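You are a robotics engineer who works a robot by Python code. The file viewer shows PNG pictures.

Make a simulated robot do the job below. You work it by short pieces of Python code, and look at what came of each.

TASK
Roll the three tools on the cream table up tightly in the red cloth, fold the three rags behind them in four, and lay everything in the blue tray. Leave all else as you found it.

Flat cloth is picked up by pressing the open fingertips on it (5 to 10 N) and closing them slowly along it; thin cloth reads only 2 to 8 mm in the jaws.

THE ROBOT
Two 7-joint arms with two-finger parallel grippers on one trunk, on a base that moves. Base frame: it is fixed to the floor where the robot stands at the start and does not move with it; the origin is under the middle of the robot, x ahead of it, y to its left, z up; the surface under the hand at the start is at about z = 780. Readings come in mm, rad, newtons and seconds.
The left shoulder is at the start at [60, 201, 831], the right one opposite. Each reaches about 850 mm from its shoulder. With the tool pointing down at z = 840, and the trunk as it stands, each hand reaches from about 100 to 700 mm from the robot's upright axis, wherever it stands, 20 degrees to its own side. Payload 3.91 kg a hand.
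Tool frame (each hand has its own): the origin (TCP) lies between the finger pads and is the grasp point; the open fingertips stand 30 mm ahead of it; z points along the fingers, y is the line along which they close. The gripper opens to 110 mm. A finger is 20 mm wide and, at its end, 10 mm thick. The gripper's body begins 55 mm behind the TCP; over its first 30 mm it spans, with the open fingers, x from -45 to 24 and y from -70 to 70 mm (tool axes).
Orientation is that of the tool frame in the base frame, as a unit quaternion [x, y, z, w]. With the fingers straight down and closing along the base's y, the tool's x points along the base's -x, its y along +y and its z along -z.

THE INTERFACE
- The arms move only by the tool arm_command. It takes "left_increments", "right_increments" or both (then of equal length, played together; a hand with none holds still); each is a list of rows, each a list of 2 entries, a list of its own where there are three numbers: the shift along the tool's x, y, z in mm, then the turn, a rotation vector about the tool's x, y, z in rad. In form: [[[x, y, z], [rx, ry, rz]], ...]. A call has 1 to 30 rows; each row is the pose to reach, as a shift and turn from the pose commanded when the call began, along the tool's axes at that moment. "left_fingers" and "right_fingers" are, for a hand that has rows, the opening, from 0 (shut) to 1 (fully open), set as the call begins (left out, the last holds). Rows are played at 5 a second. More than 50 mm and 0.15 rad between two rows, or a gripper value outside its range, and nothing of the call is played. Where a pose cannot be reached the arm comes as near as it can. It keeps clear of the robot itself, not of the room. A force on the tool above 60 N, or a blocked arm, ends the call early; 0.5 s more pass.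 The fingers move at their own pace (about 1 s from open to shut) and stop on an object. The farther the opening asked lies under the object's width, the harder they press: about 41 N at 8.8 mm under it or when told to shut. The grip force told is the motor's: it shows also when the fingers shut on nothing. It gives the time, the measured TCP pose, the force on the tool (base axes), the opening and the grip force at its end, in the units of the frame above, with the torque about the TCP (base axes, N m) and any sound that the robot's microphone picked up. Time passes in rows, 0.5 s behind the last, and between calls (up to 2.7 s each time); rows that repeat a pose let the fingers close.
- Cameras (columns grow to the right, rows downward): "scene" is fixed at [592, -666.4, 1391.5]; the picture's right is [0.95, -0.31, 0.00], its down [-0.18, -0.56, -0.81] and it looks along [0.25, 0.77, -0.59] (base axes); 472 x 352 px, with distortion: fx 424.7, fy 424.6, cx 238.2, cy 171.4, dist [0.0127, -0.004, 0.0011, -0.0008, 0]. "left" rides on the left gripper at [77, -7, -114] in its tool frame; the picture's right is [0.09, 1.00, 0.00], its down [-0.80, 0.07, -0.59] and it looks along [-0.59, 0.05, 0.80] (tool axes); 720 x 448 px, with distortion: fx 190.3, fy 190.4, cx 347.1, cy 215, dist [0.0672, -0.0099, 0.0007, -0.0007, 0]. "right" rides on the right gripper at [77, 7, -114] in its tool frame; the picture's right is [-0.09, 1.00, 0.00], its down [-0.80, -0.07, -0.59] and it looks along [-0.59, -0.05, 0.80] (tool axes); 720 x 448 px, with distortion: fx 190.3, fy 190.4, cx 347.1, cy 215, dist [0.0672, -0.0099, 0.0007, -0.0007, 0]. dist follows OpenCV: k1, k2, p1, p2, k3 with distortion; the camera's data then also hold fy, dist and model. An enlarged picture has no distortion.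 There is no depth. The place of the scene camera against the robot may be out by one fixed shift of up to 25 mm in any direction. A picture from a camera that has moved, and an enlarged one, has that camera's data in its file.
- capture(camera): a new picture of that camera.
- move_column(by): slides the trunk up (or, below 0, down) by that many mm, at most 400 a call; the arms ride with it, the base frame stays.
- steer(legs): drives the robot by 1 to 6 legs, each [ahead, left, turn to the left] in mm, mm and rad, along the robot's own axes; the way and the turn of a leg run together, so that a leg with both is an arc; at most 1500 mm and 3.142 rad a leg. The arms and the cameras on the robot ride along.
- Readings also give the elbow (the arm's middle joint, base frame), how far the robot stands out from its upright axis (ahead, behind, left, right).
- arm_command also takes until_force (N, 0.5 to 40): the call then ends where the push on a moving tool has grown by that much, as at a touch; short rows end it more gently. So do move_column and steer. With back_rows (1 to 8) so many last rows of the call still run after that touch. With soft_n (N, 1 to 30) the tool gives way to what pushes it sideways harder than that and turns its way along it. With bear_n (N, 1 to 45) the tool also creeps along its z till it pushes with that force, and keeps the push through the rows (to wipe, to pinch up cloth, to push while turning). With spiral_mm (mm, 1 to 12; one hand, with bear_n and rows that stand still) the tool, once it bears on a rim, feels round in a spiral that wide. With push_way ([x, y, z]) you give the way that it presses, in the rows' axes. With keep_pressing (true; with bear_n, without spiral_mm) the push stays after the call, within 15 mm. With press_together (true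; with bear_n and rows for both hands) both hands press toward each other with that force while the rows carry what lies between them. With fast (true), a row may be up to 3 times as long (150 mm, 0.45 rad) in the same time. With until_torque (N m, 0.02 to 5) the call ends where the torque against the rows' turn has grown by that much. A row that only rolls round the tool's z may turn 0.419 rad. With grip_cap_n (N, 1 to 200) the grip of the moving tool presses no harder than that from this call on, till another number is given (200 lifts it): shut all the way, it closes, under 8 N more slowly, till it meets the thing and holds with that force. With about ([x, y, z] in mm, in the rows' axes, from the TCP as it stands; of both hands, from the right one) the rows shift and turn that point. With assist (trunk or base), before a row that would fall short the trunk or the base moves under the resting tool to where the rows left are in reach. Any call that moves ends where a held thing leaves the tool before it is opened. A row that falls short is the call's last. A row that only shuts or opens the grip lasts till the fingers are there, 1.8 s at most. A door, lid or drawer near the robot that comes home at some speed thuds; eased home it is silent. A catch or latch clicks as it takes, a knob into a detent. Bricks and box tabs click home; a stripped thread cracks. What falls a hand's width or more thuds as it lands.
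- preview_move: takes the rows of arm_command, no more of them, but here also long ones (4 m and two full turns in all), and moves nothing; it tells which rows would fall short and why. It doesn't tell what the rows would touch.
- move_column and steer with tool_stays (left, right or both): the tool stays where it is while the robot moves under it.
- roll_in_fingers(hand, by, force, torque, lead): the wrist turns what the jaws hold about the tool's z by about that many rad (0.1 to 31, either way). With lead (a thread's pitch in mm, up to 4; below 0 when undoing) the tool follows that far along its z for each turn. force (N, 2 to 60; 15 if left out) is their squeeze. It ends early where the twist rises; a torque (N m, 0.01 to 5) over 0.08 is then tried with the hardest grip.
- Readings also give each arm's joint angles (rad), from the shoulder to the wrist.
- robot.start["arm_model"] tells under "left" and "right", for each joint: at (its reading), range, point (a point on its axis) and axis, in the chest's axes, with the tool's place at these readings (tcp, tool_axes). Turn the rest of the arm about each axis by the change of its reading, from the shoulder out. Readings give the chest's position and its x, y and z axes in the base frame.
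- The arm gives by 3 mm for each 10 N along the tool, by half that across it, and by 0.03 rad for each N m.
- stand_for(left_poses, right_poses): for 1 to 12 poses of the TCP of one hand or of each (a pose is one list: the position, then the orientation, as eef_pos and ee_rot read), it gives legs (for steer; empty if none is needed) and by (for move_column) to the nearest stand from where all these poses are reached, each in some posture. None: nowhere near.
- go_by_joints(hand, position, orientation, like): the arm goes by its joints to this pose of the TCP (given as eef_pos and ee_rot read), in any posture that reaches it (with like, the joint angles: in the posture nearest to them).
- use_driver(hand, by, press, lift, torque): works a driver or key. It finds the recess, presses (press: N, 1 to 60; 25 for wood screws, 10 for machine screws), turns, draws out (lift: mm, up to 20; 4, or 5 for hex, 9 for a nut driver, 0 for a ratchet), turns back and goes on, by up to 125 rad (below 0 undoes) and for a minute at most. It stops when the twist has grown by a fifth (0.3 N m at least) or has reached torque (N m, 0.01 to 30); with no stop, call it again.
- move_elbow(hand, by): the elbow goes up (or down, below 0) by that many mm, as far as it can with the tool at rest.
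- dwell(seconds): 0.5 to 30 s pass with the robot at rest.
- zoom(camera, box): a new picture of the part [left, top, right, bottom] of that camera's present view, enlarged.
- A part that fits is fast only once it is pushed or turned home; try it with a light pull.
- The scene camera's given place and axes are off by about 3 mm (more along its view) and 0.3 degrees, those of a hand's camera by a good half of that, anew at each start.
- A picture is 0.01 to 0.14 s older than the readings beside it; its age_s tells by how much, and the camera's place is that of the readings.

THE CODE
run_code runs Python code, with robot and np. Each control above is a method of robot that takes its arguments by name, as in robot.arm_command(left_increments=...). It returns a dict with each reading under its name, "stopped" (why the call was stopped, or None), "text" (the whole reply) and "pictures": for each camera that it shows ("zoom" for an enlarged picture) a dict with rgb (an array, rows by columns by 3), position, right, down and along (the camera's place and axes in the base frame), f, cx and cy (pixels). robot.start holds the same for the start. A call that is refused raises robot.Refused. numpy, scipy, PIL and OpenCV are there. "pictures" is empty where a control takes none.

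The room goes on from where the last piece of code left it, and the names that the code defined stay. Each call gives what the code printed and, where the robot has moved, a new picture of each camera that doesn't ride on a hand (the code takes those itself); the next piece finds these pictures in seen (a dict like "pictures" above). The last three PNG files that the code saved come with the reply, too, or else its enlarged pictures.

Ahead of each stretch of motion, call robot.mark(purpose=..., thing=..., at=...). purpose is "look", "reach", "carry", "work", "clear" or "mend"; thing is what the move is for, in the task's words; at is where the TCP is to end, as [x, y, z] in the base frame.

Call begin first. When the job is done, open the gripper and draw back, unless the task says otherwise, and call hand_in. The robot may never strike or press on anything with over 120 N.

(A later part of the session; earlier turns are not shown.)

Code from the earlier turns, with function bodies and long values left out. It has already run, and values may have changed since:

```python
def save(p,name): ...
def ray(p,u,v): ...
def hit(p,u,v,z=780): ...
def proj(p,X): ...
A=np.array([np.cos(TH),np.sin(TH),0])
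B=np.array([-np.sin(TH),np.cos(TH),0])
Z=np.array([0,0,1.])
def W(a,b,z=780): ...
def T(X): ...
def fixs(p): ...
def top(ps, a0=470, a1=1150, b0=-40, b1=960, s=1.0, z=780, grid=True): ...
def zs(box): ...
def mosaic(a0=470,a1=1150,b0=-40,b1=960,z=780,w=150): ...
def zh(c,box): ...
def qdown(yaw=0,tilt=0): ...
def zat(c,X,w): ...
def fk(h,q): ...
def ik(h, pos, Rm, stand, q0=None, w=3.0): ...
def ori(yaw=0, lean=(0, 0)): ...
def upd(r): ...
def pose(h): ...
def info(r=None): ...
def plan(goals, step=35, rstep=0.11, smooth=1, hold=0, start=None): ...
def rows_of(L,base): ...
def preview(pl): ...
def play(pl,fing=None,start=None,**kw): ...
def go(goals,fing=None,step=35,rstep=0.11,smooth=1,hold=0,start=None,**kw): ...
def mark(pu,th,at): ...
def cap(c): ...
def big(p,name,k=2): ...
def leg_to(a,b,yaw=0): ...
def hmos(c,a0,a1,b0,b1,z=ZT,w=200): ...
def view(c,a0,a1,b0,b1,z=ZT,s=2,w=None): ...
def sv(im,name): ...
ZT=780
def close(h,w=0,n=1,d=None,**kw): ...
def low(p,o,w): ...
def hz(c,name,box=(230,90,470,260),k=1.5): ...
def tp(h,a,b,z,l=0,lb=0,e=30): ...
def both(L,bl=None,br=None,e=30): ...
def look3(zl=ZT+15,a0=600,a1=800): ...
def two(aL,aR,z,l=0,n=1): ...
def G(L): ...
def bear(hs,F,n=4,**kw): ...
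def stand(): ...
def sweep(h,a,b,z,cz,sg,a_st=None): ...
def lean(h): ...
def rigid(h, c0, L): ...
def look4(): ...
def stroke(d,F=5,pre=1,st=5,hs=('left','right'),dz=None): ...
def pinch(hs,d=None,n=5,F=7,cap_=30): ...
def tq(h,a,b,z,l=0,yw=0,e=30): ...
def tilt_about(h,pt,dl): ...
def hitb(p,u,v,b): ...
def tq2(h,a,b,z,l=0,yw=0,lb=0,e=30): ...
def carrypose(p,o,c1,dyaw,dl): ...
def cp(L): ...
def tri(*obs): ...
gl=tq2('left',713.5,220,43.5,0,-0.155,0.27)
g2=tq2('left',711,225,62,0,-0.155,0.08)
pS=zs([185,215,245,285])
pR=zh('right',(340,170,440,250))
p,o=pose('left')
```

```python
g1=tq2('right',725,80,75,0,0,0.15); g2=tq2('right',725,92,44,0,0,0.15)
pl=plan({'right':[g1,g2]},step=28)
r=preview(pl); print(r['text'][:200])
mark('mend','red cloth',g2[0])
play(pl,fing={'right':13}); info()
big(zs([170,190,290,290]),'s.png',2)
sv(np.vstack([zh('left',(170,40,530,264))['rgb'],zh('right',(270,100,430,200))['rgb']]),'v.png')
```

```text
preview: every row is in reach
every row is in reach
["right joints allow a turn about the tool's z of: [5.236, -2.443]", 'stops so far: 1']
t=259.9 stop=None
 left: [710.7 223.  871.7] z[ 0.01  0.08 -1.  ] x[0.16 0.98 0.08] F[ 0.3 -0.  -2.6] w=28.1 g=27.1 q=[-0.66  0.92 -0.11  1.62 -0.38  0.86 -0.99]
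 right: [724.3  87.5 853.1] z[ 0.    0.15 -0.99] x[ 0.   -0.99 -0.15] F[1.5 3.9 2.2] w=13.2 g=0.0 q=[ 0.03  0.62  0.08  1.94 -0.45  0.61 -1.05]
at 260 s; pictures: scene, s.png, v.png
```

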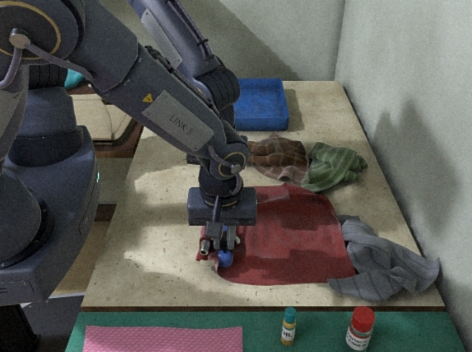

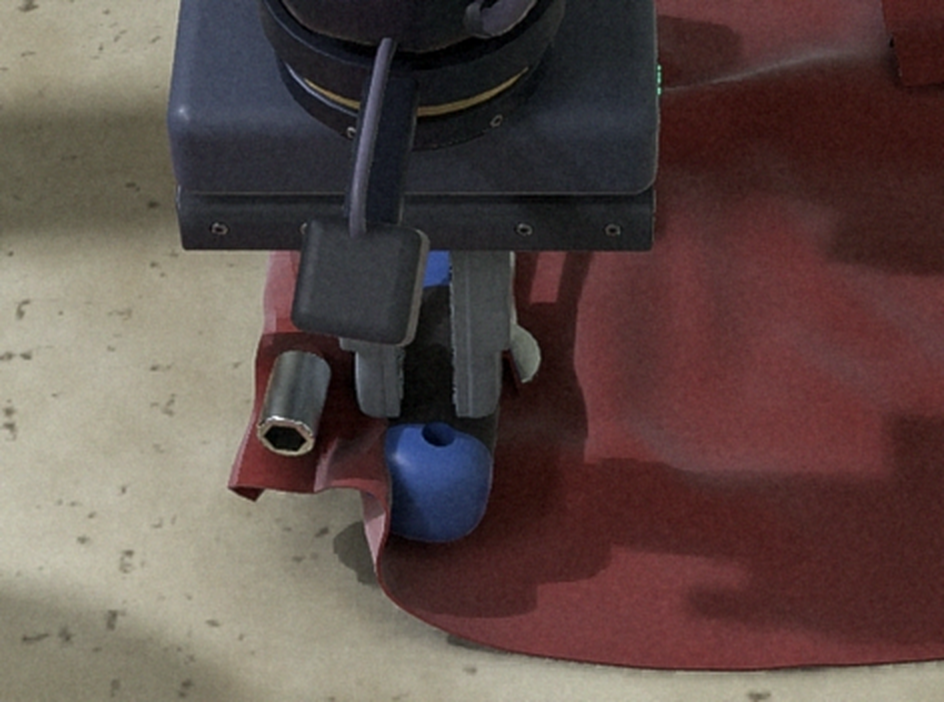

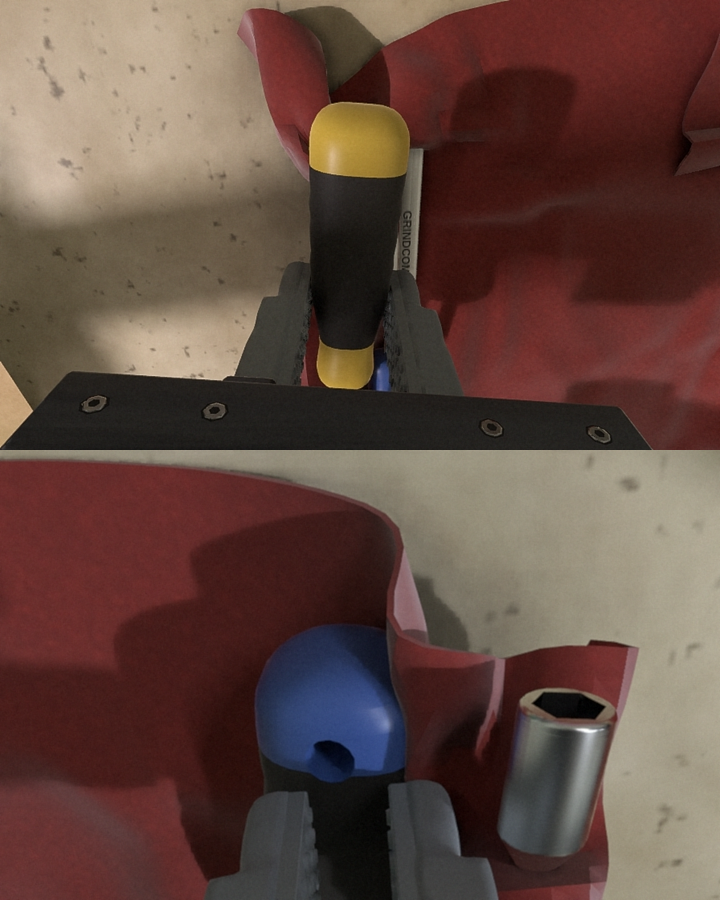

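```python
g3=tq2('right',727.5,93,36,0,0,0.15)
go({'right':[g3]},step=5,smooth=0,until_force=5); info()
bear(['right'],14,n=6,keep_pressing=True); info()
p,o=pose('left'); d=o.apply([1,0,0])
tg=p+55*d-12*Z-6*A
mark('mend','yellow nut driver',tg)
r=go({'left':[(tg,o)]},step=5,smooth=0,until_force=9); info()
big(zs([170,190,290,290]),'s.png',2)
sv(np.vstack([zh('left',(170,40,530,264))['rgb'],zh('right',(270,100,470,224))['rgb']]),'v.png')
```

```text
["right joints allow a turn about the tool's z of: [5.236, -2.443]", 'stops so far: 1']
t=260.9 stop=None
 left: [710.7 223.  871.6] z[ 0.01  0.08 -1.  ] x[0.16 0.98 0.08] F[ 0.5 -0.  -2.5] w=28.1 g=26.7 q=[-0.66  0.92 -0.11  1.62 -0.38  0.86 -0.99]
 right: [728.3  88.6 845.9] z[ 0.    0.15 -0.99] x[-0.   -0.99 -0.15] F[-0.5 -0.3  1.1] w=13.2 g=0.2 q=[ 0.03  0.65  0.07  1.92 -0.45  0.6  -1.05]
t=262.4 stop=None
 left: [710.5 223.2 871.6] z[ 0.01  0.08 -1.  ] x[0.16 0.98 0.08] F[ 0.3  0.3 -2.3] w=28.1 g=26.8 q=[-0.66  0.92 -0.11  1.62 -0.38  0.86 -0.99]
 right: [728.3  89.9 838.5] z[ 0.01  0.15 -0.99] x[ 0.   -0.99 -0.15] F[-1.3 -2.1 13. ] w=13.2 g=0.2 q=[ 0.03  0.67  0.06  1.92 -0.46  0.58 -1.04]
["left joints allow a turn about the tool's z of: [2.269, -5.236]", 'stops so far: 1']
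t=265.1 stop=None
 left: [713.  276.1 863.9] z[ 0.01  0.08 -1.  ] x[0.16 0.98 0.08] F[-0.  -2.8 -2.5] w=28.1 g=27.4 q=[-0.56  0.86 -0.13  1.7  -0.41  0.8  -1.06]
 right: [728.7  90.6 838.5] z[-0.    0.15 -0.99] x[-0.   -0.99 -0.15] F[-1.1  0.2 11.6] w=13.2 g=0.1 q=[ 0.04  0.67  0.07  1.92 -0.45  0.58 -1.05]
at 265 s; pictures: scene, s.png, v.png
```

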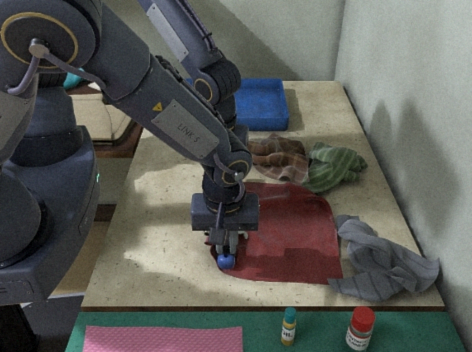

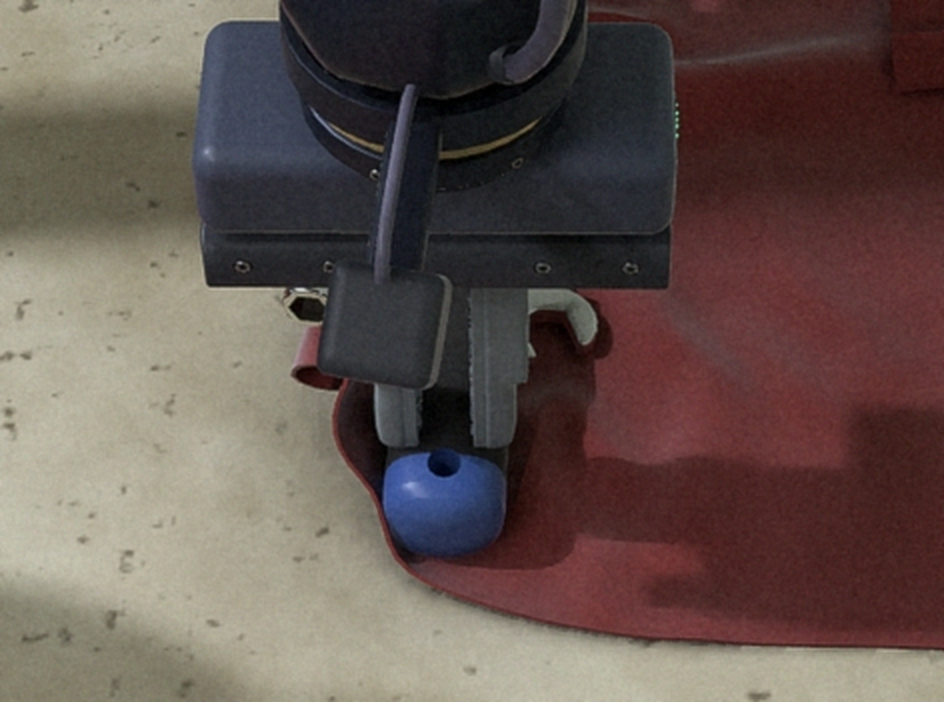

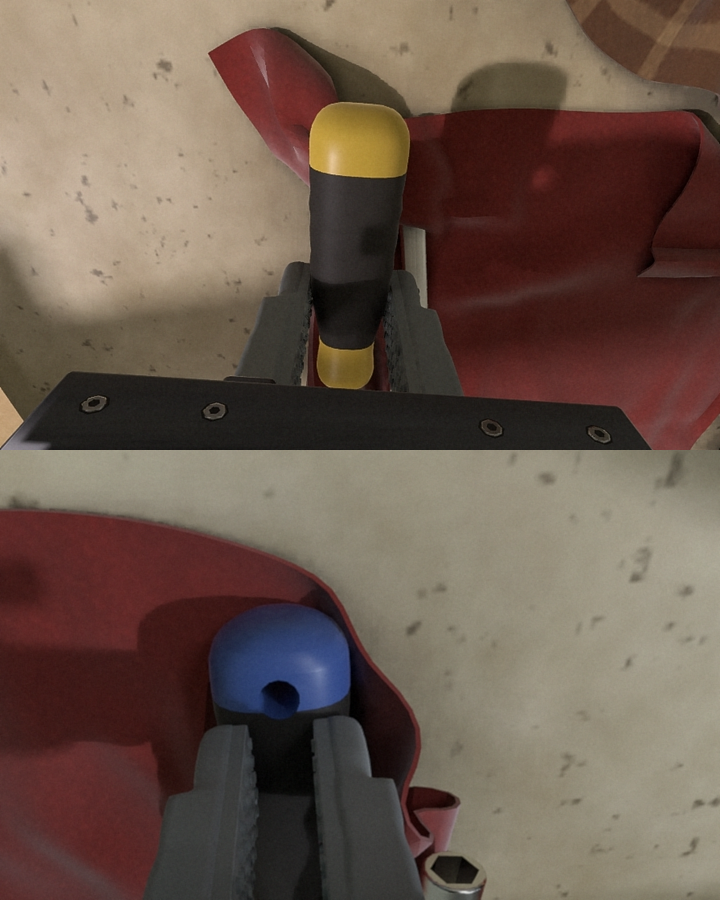

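```python
bear(['right'],25,n=5,keep_pressing=True)
p,o=pose('left'); d=o.apply([1,0,0])
tg=p+20*d-2*Z-8*A
mark('mend','yellow nut driver',tg)
r=go({'left':[(tg,o)]},step=5,smooth=0,until_force=10); info()
big(zs([150,150,370,310]),'s.png',2.2)
sv(np.vstack([zh('left',(170,40,530,264))['rgb'],zh('right',(270,120,470,244))['rgb']]),'v.png')
```

```text
["left joints allow a turn about the tool's z of: [2.269, -5.236]", 'stops so far: 1']
t=268.1 stop=None
 left: [707.9 297.  864.5] z[ 0.01  0.08 -1.  ] x[0.16 0.98 0.08] F[ 0.2  0.1 -1. ] w=28.1 g=26.9 q=[-0.53  0.83 -0.14  1.75 -0.43  0.78 -1.09]
 right: [729.2  92.3 838.3] z[ 0.    0.15 -0.99] x[-0.   -0.99 -0.15] F[-1.3 -0.4 24.5] w=13.2 g=0.0 q=[ 0.04  0.68  0.07  1.92 -0.46  0.58 -1.05]
at 268 s; pictures: scene, s.png, v.png
```

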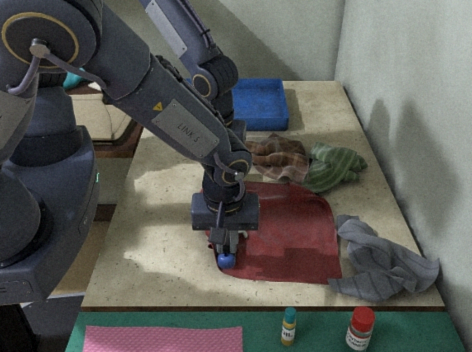

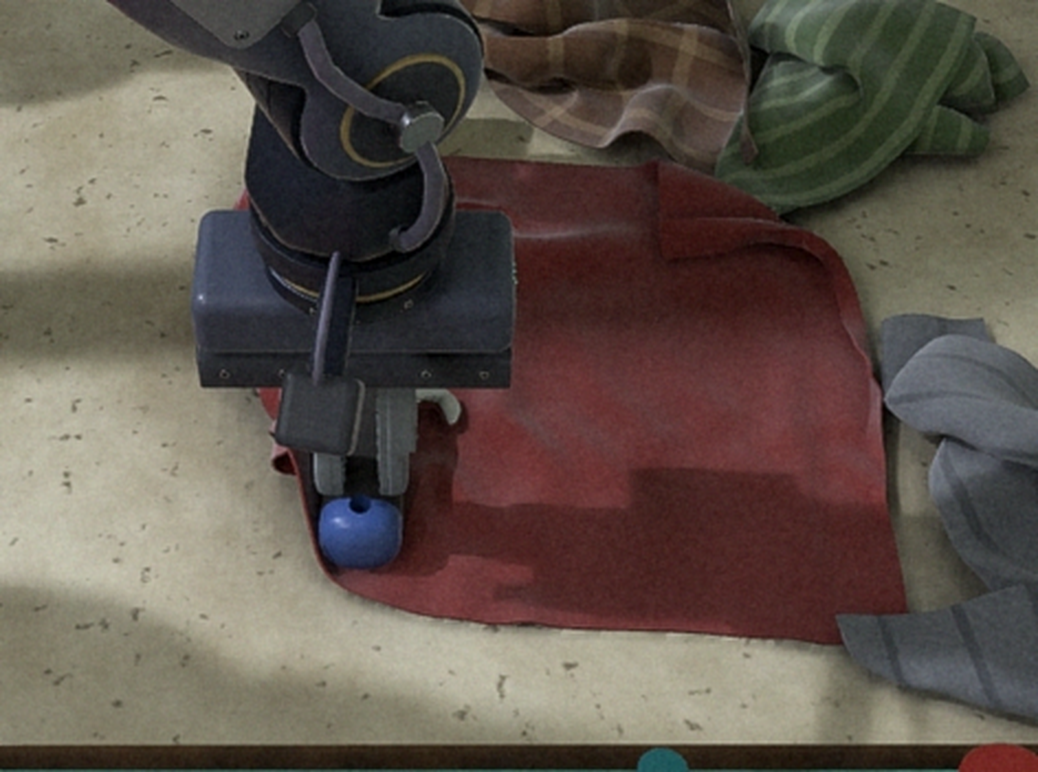

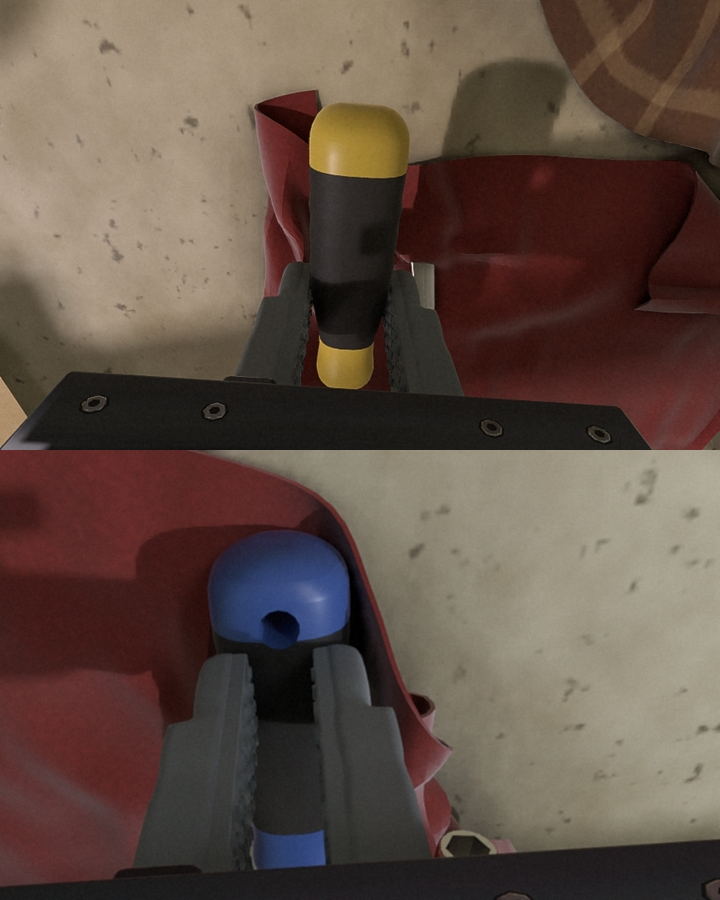

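```python
gL=tq2('left',735,345,115,0,-0.05,0.0); gR=tq2('right',738,95,100,0,0,0.12)
pL0=pose('left'); pR0=pose('right')
pl=plan({'left':[(pL0[0]+25*Z+5*B,pL0[1]),gL],'right':[(pR0[0]+25*Z,pR0[1]),gR]},step=22)
r=preview(pl); print(r['text'][:200])
mark('mend','yellow nut driver',gL[0])
play(pl); info()
big(zs([150,150,370,310]),'s.png',2.2)
sv(np.vstack([zh('left',(170,40,530,264))['rgb'],zh('right',(200,60,500,246))['rgb']]),'v.png')
```

```text
preview: every row is in reach
every row is in reach
["left joints allow a turn about the tool's z of: [2.094, -5.236]", "right joints allow a turn about the tool's z of: [5.236, -2.443]", 'stops so far: 1']
t=269.8 stop=None
 left: [735.5 345.4 924.8] z[ 0. -0. -1.] x[ 0.05  1.   -0.  ] F[-0.1  0.2 -0.8] w=28.1 g=26.9 q=[-0.4   0.68 -0.1   1.66 -0.34  0.93 -1.21]
 right: [736.4  91.  901.2] z[-0.    0.12 -0.99] x[-0.   -0.99 -0.12] F[-0.2 -0.1 -0.1] w=13.2 g=0.0 q=[-0.    0.55  0.11  1.86 -0.42  0.79 -1.05]
at 270 s; pictures: scene, s.png, v.png
```

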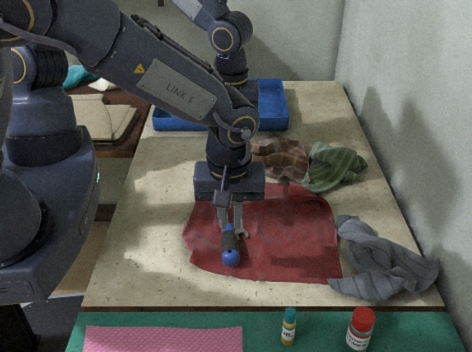

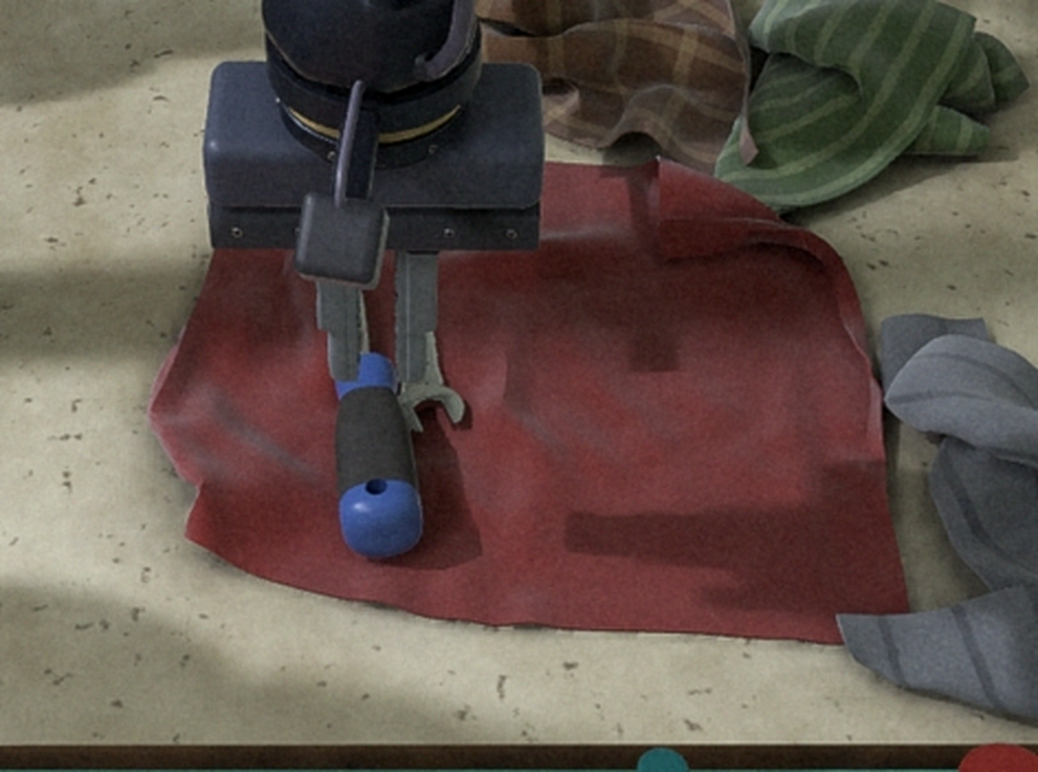

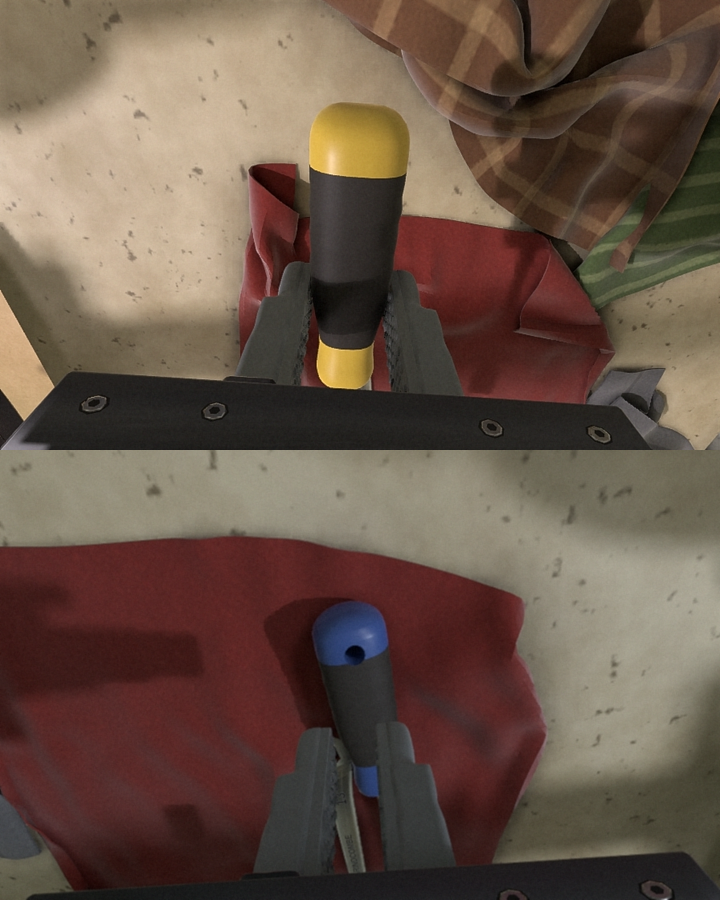

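```python
sv(view('scene',600,980,0,420,z=ZT+2,s=2.3),'s.png')
sv(view('left',600,980,200,420,z=ZT+2,s=2.3),'full.png')
sv(view('right',600,980,0,330,z=ZT+5,s=2.3),'v.png')
```

```text
at 270 s; pictures: s.png, full.png, v.png
```

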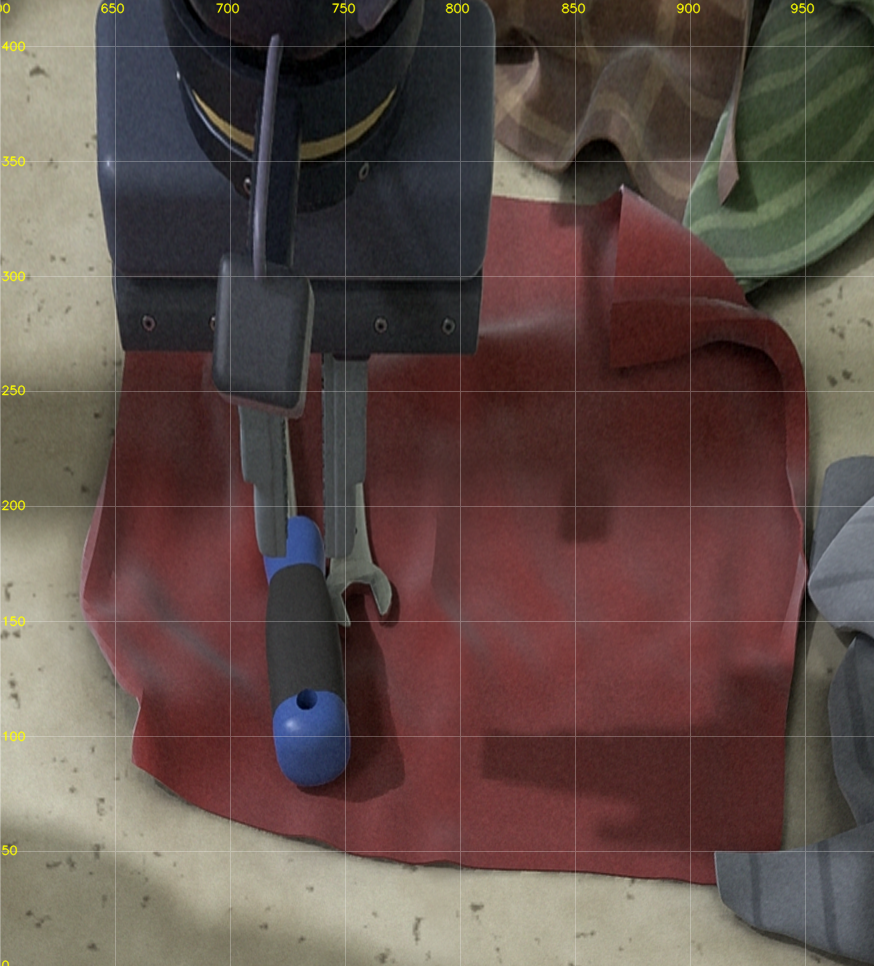

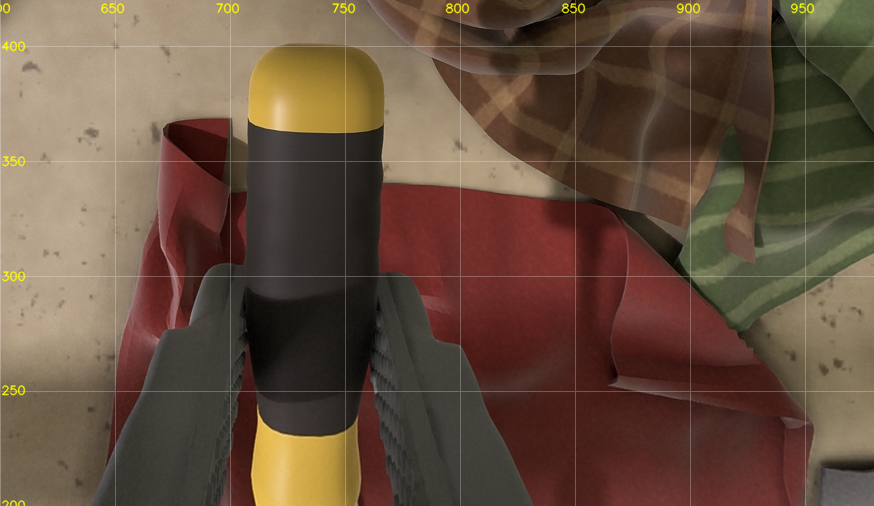

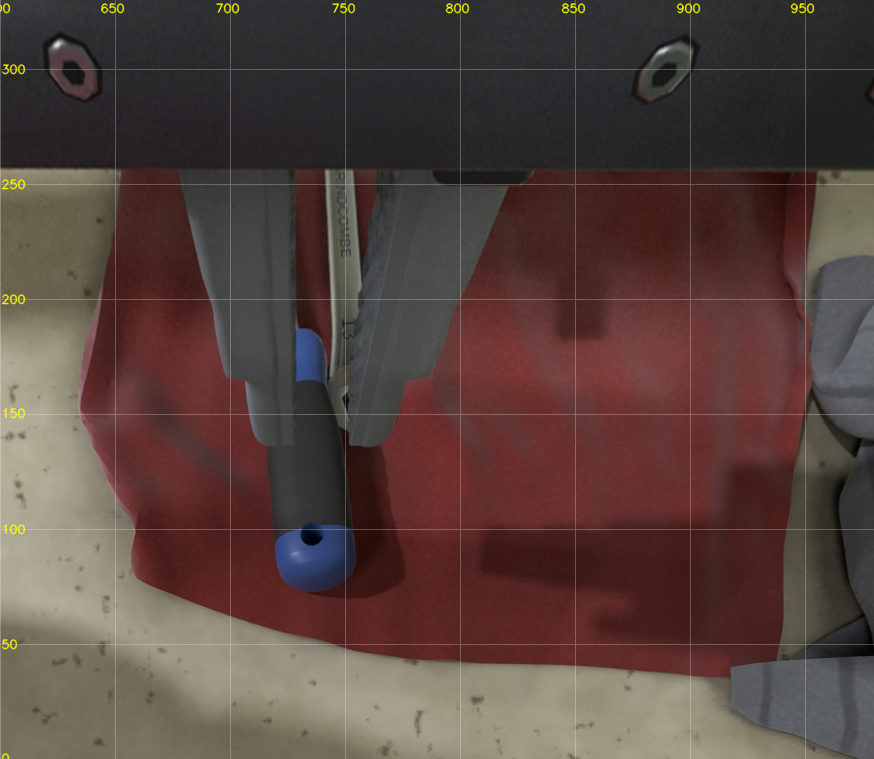

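```python
g1=tq2('left',812,268,45,0,0,0); g2=tq2('left',815,262,11,0,0,0); g3=tq2('left',815,262,5,0,0,0)
pl=plan({'left':[g1,g2]},step=28)
r=preview(pl); print(r['text'][:200])
mark('mend','yellow nut driver',g3[0])
play(pl)
go({'left':[g3]},step=3,smooth=0,until_force=3); info()
sv(np.vstack([zh('left',(170,40,530,264))['rgb'],zh('right',(200,60,500,246))['rgb']]),'v.png')
big(zs([150,150,370,310]),'s.png',2.2)
```

```text
preview: every row is in reach
every row is in reach
["left joints allow a turn about the tool's z of: [2.269, -4.887]", 'stops so far: 1']
STOPPED stopped in row 2 (left hand): the force on the tool changed by as much as was asked; the commanded pose now lies on the row's line, as far along as the tool got
["left joints allow a turn about the tool's z of: [2.269, -4.887]", 'stops so far: 1', "stopped in row 2 (left hand): the force on the tool changed by as much as was asked; the commanded pose now lies on the row's line, as far along as the tool got"]
t=273.2 stop=stopped in row 2 (left hand): the force on the tool changed by as much as was asked; the commanded pose now lies on the row's line, as far along as the tool got
 left: [815.1 261.5 817.1] z[-0. -0. -1.] x[-0.  1. -0.] F[-0.4 -0.5 -0.3] w=28.1 g=27.0 q=[-0.43  1.14 -0.11  1.26 -0.29  0.9  -1.12]
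 right: [736.4  90.6 900.4] z[-0.    0.12 -0.99] x[-0.   -0.99 -0.12] F[-0.2 -0.2 -0.5] w=13.2 g=0.0 q=[-0.    0.55  0.11  1.87 -0.42  0.79 -1.05]
at 273 s; pictures: scene, v.png, s.png
```

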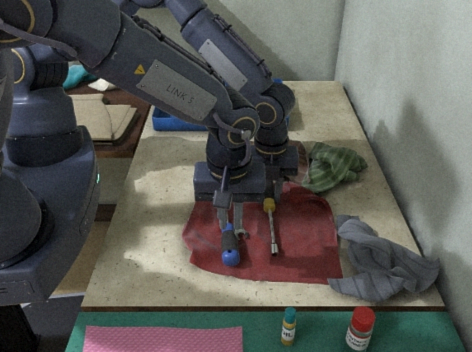

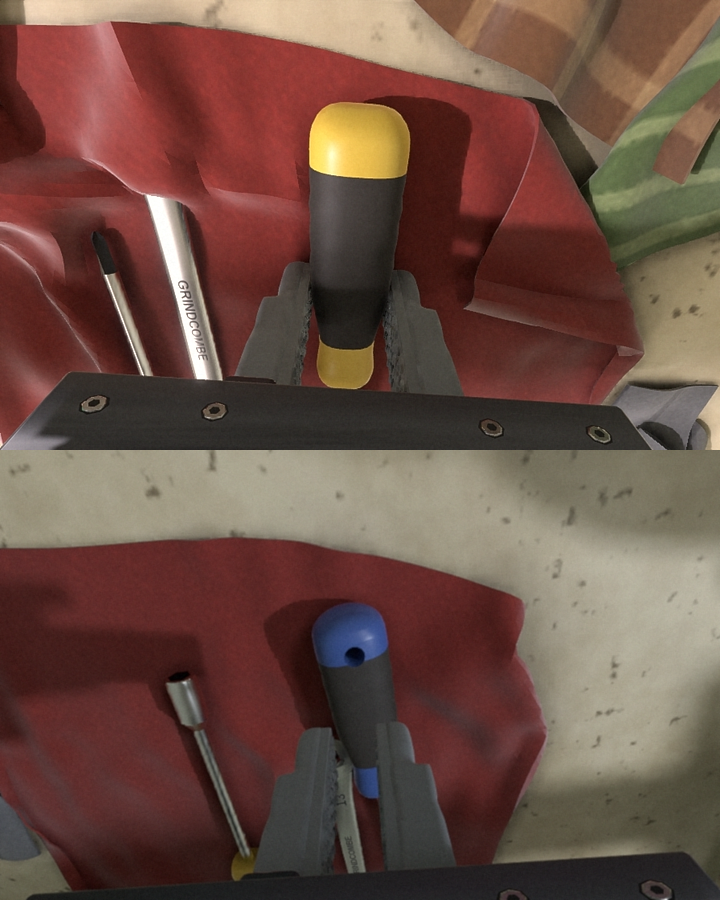

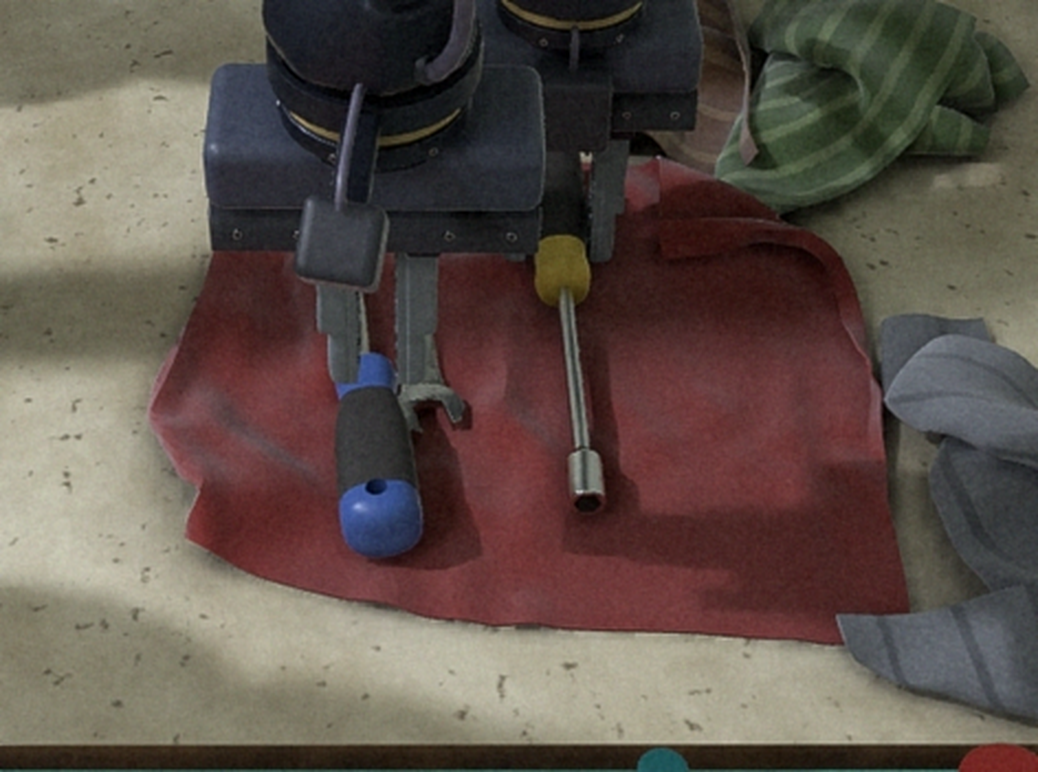

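```python
sv(view('left',600,860,150,390,z=ZT+6,s=3.5),'v.png')
pL=zh('left',(60,30,340,260)); big(pL,'s.png',1.5)
```

```text
at 273 s; pictures: v.png, s.png
```

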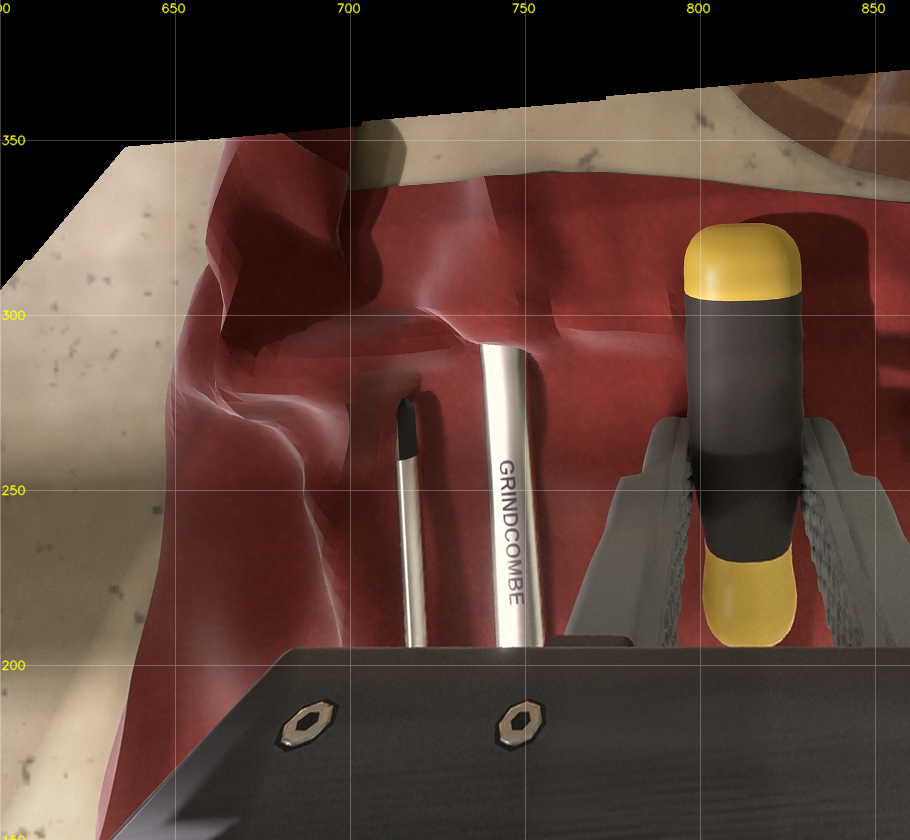

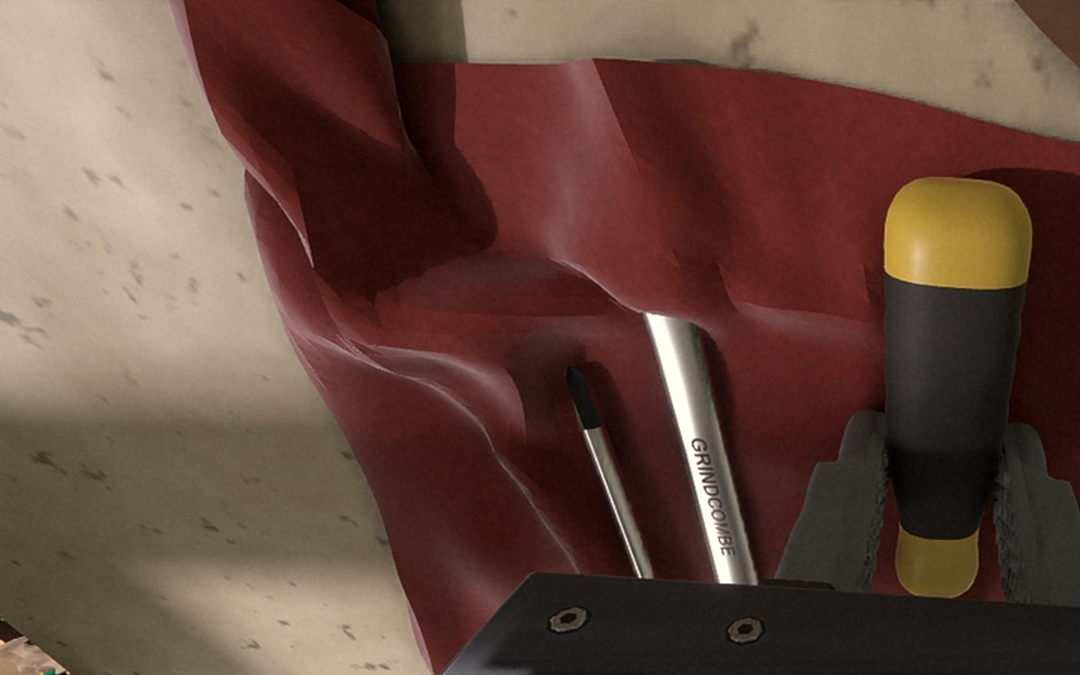

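```python
yl=[tq2('left',815,262,7.5,0,0,0)+(2,),tq2('left',812,268,48,0,0,0),tq2('left',770,300,48,0,0.03,-0.06),tq2('left',742,308,32,0,0.05,-0.1),tq2('left',742,306,14,0,0.05,-0.1)]
pr=pose('right')
yr=[(pr[0],pr[1],2),tq2('right',742,130,80,0,0.02,0.12),tq2('right',747,180,62,0,0.05,0.12),tq2('right',748.5,204,45,0,0.056,0.12),tq2('right',748.5,207,26,0,0.056,0.12)]
pl=plan({'left':yl,'right':yr},step=25)
r=preview(pl); print(r['text'][:300])
if 'every row' in r['text']:
    mark('mend','wrench',yr[-1][0])
    play(pl,fing={'left':39,'right':20}); info()
    sv(np.vstack([zh('left',(170,40,530,264))['rgb'],zh('right',(230,90,470,240))['rgb']]),'v.png')
    big(zs([150,150,370,310]),'s.png',2.2)
```

```text
preview: every row is in reach
every row is in reach
["left joints allow a turn about the tool's z of: [2.443, -5.061]", "right joints allow a turn about the tool's z of: [2.618, -2.618]", 'stops so far: 1']
t=276.6 stop=None
 left: [741.3 309.9 823.2] z[ 0.01 -0.1  -1.  ] x[-0.05  0.99 -0.1 ] F[-0.2  0.  -0.2] w=39.3 g=0.0 q=[-0.34  0.91 -0.09  1.67 -0.28  0.65 -1.13]
 right: [749.  204.4 835.6] z[-0.01  0.12 -0.99] x[ 0.06 -0.99 -0.12] F[ 0.3 -0.4  0.1] w=20.2 g=0.1 q=[-0.21  0.86  0.09  1.71 -0.48  0.69 -0.85]
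at 277 s; pictures: scene, v.png, s.png
```

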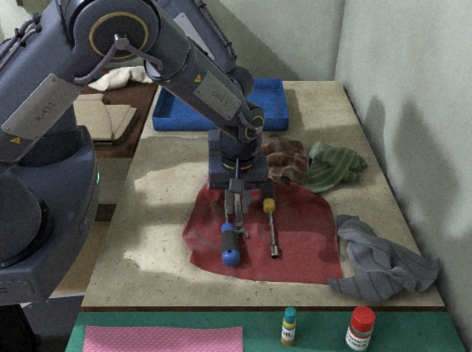

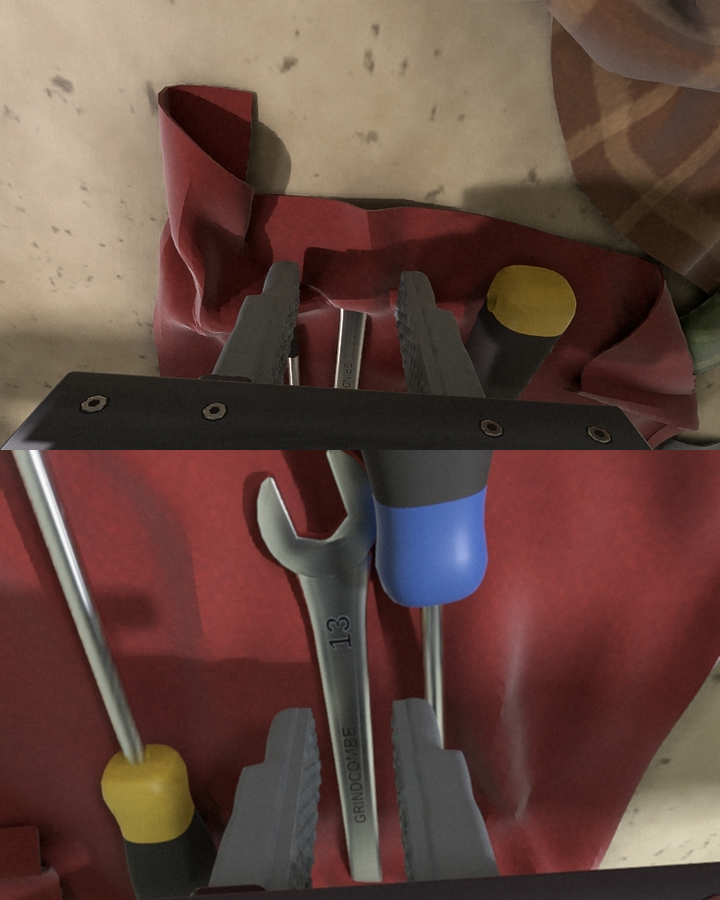

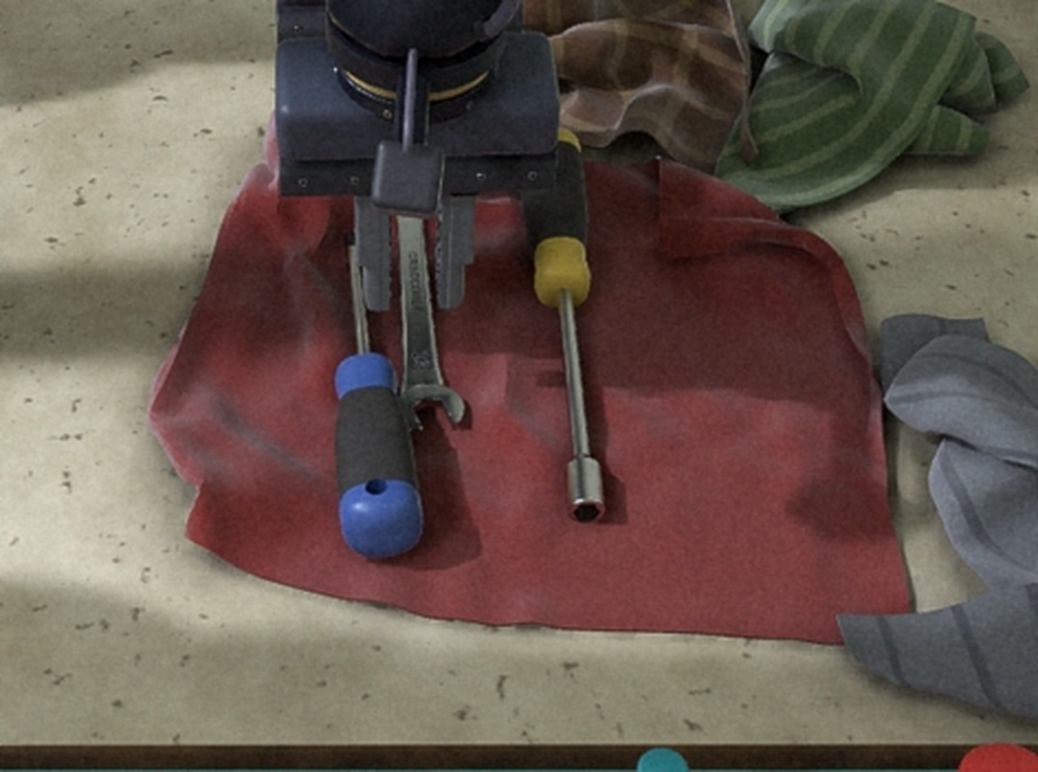

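```python
gR=tq2('right',748.5,214,3.8,0,0.056,0.12); gL=tq2('left',742,308,3.5,0,0.05,-0.1)
mark('mend','wrench',gR[0])
go({'right':[gR],'left':[gL]},step=10,fing={'left':34,'right':20})
close('right',0,2,grip_cap_n=30); 
bear(['left'],14,n=5,keep_pressing=True); info()
g1=tq2('right',755,196,5,0,0.11,0.12); g2=tq2('right',764,172,9,0,0.17,0.12)
mark('mend','wrench',g2[0])
r=go({'right':[g1,g2]},step=4,smooth=0,until_force=12); info()
sv(np.vstack([zh('left',(170,60,530,284))['rgb'],zh('right',(200,60,500,246))['rgb']]),'v.png')
big(zs([150,150,370,310]),'s.png',2.2)
```

```text
["left joints allow a turn about the tool's z of: [2.443, -2.793]", "right joints allow a turn about the tool's z of: [2.618, -2.618]", 'stops so far: 1']
t=281.1 stop=None
 left: [742.8 310.2 812. ] z[ 0.01 -0.1  -0.99] x[-0.04  0.99 -0.1 ] F[-1.6  1.  12.6] w=33.8 g=0.0 q=[-0.33  0.94 -0.09  1.66 -0.28  0.64 -1.14]
 right: [748.3 210.2 814. ] z[ 0.    0.12 -0.99] x[ 0.05 -0.99 -0.12] F[ 0.9  0.5 -0.1] w=13.4 g=24.4 q=[-0.22  0.92  0.07  1.7  -0.49  0.63 -0.82]
STOPPED stopped in row 12 (right hand): the force on the tool changed by as much as was asked; the commanded pose now lies on the row's line, as far along as the tool got
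["right joints allow a turn about the tool's z of: [5.236, -2.443]", 'stops so far: 1', "stopped in row 12 (right hand): the force on the tool changed by as much as was asked; the commanded pose now lies on the row's line, as far along as the tool got"]
t=284.1 stop=stopped in row 12 (right hand): the force on the tool changed by as much as was asked; the commanded pose now lies on the row's line, as far along as the tool got
 left: [743.8 306.7 812.1] z[ 0.01 -0.11 -0.99] x[-0.04  0.99 -0.11] F[ 0.9 -6.3 15.4] w=34.0 g=0.1 q=[-0.32  0.94 -0.08  1.66 -0.28  0.63 -1.14]
 right: [760.6 179.8 818. ] z[-0.03  0.14 -0.99] x[ 0.17 -0.98 -0.14] F[-0.6  3.9  0.6] w=13.4 g=24.5 q=[-0.1   0.89  0.13  1.69 -0.5   0.68 -1.02]
at 284 s; pictures: scene, v.png, s.png
```

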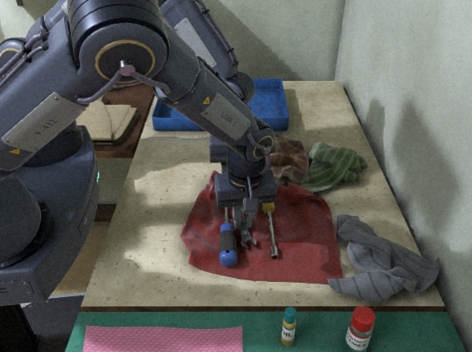

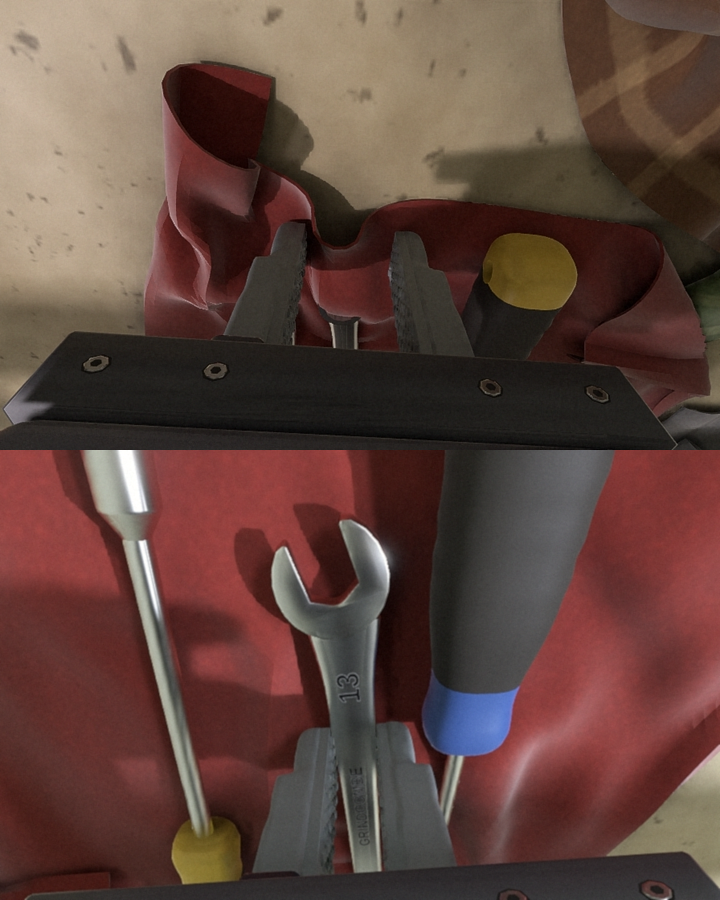

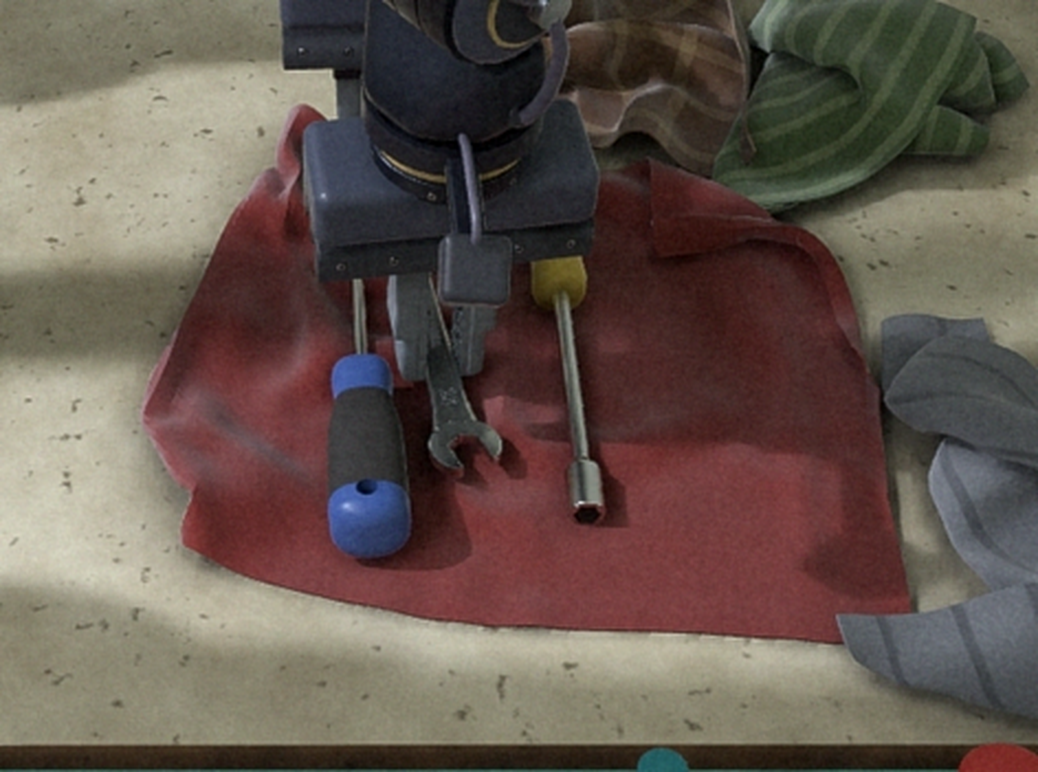

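```python
bear(['left'],24,n=4,keep_pressing=True)
g1=tq2('right',760,186,22,0,0.17,0.14); g2=tq2('right',762,181,50,0,0.17,0.2)
mark('mend','wrench',g2[0])
r=go({'right':[g1,g2]},step=4,smooth=0,until_force=14); info()
sv(np.vstack([zh('left',(250,120,450,244))['rgb'],zh('right',(200,60,500,246))['rgb']]),'v.png')
big(zs([150,150,370,310]),'s.png',2.2)
```

```text
["right joints allow a turn about the tool's z of: [5.236, -2.269]", 'stops so far: 1']
t=288.2 stop=None
 left: [744.1 305.6 812. ] z[ 0.01 -0.11 -0.99] x[-0.04  0.99 -0.11] F[ 0.3 -7.2 24.7] w=33.8 g=0.0 q=[-0.32  0.94 -0.08  1.66 -0.28  0.63 -1.14]
 right: [761.7 178.8 857.3] z[-0.04  0.2  -0.98] x[ 0.16 -0.97 -0.2 ] F[-1.6 10.8 -4.7] w=13.7 g=25.2 q=[-0.04  0.8   0.21  1.69 -0.44  0.75 -1.09]
at 288 s; pictures: scene, v.png, s.png
```

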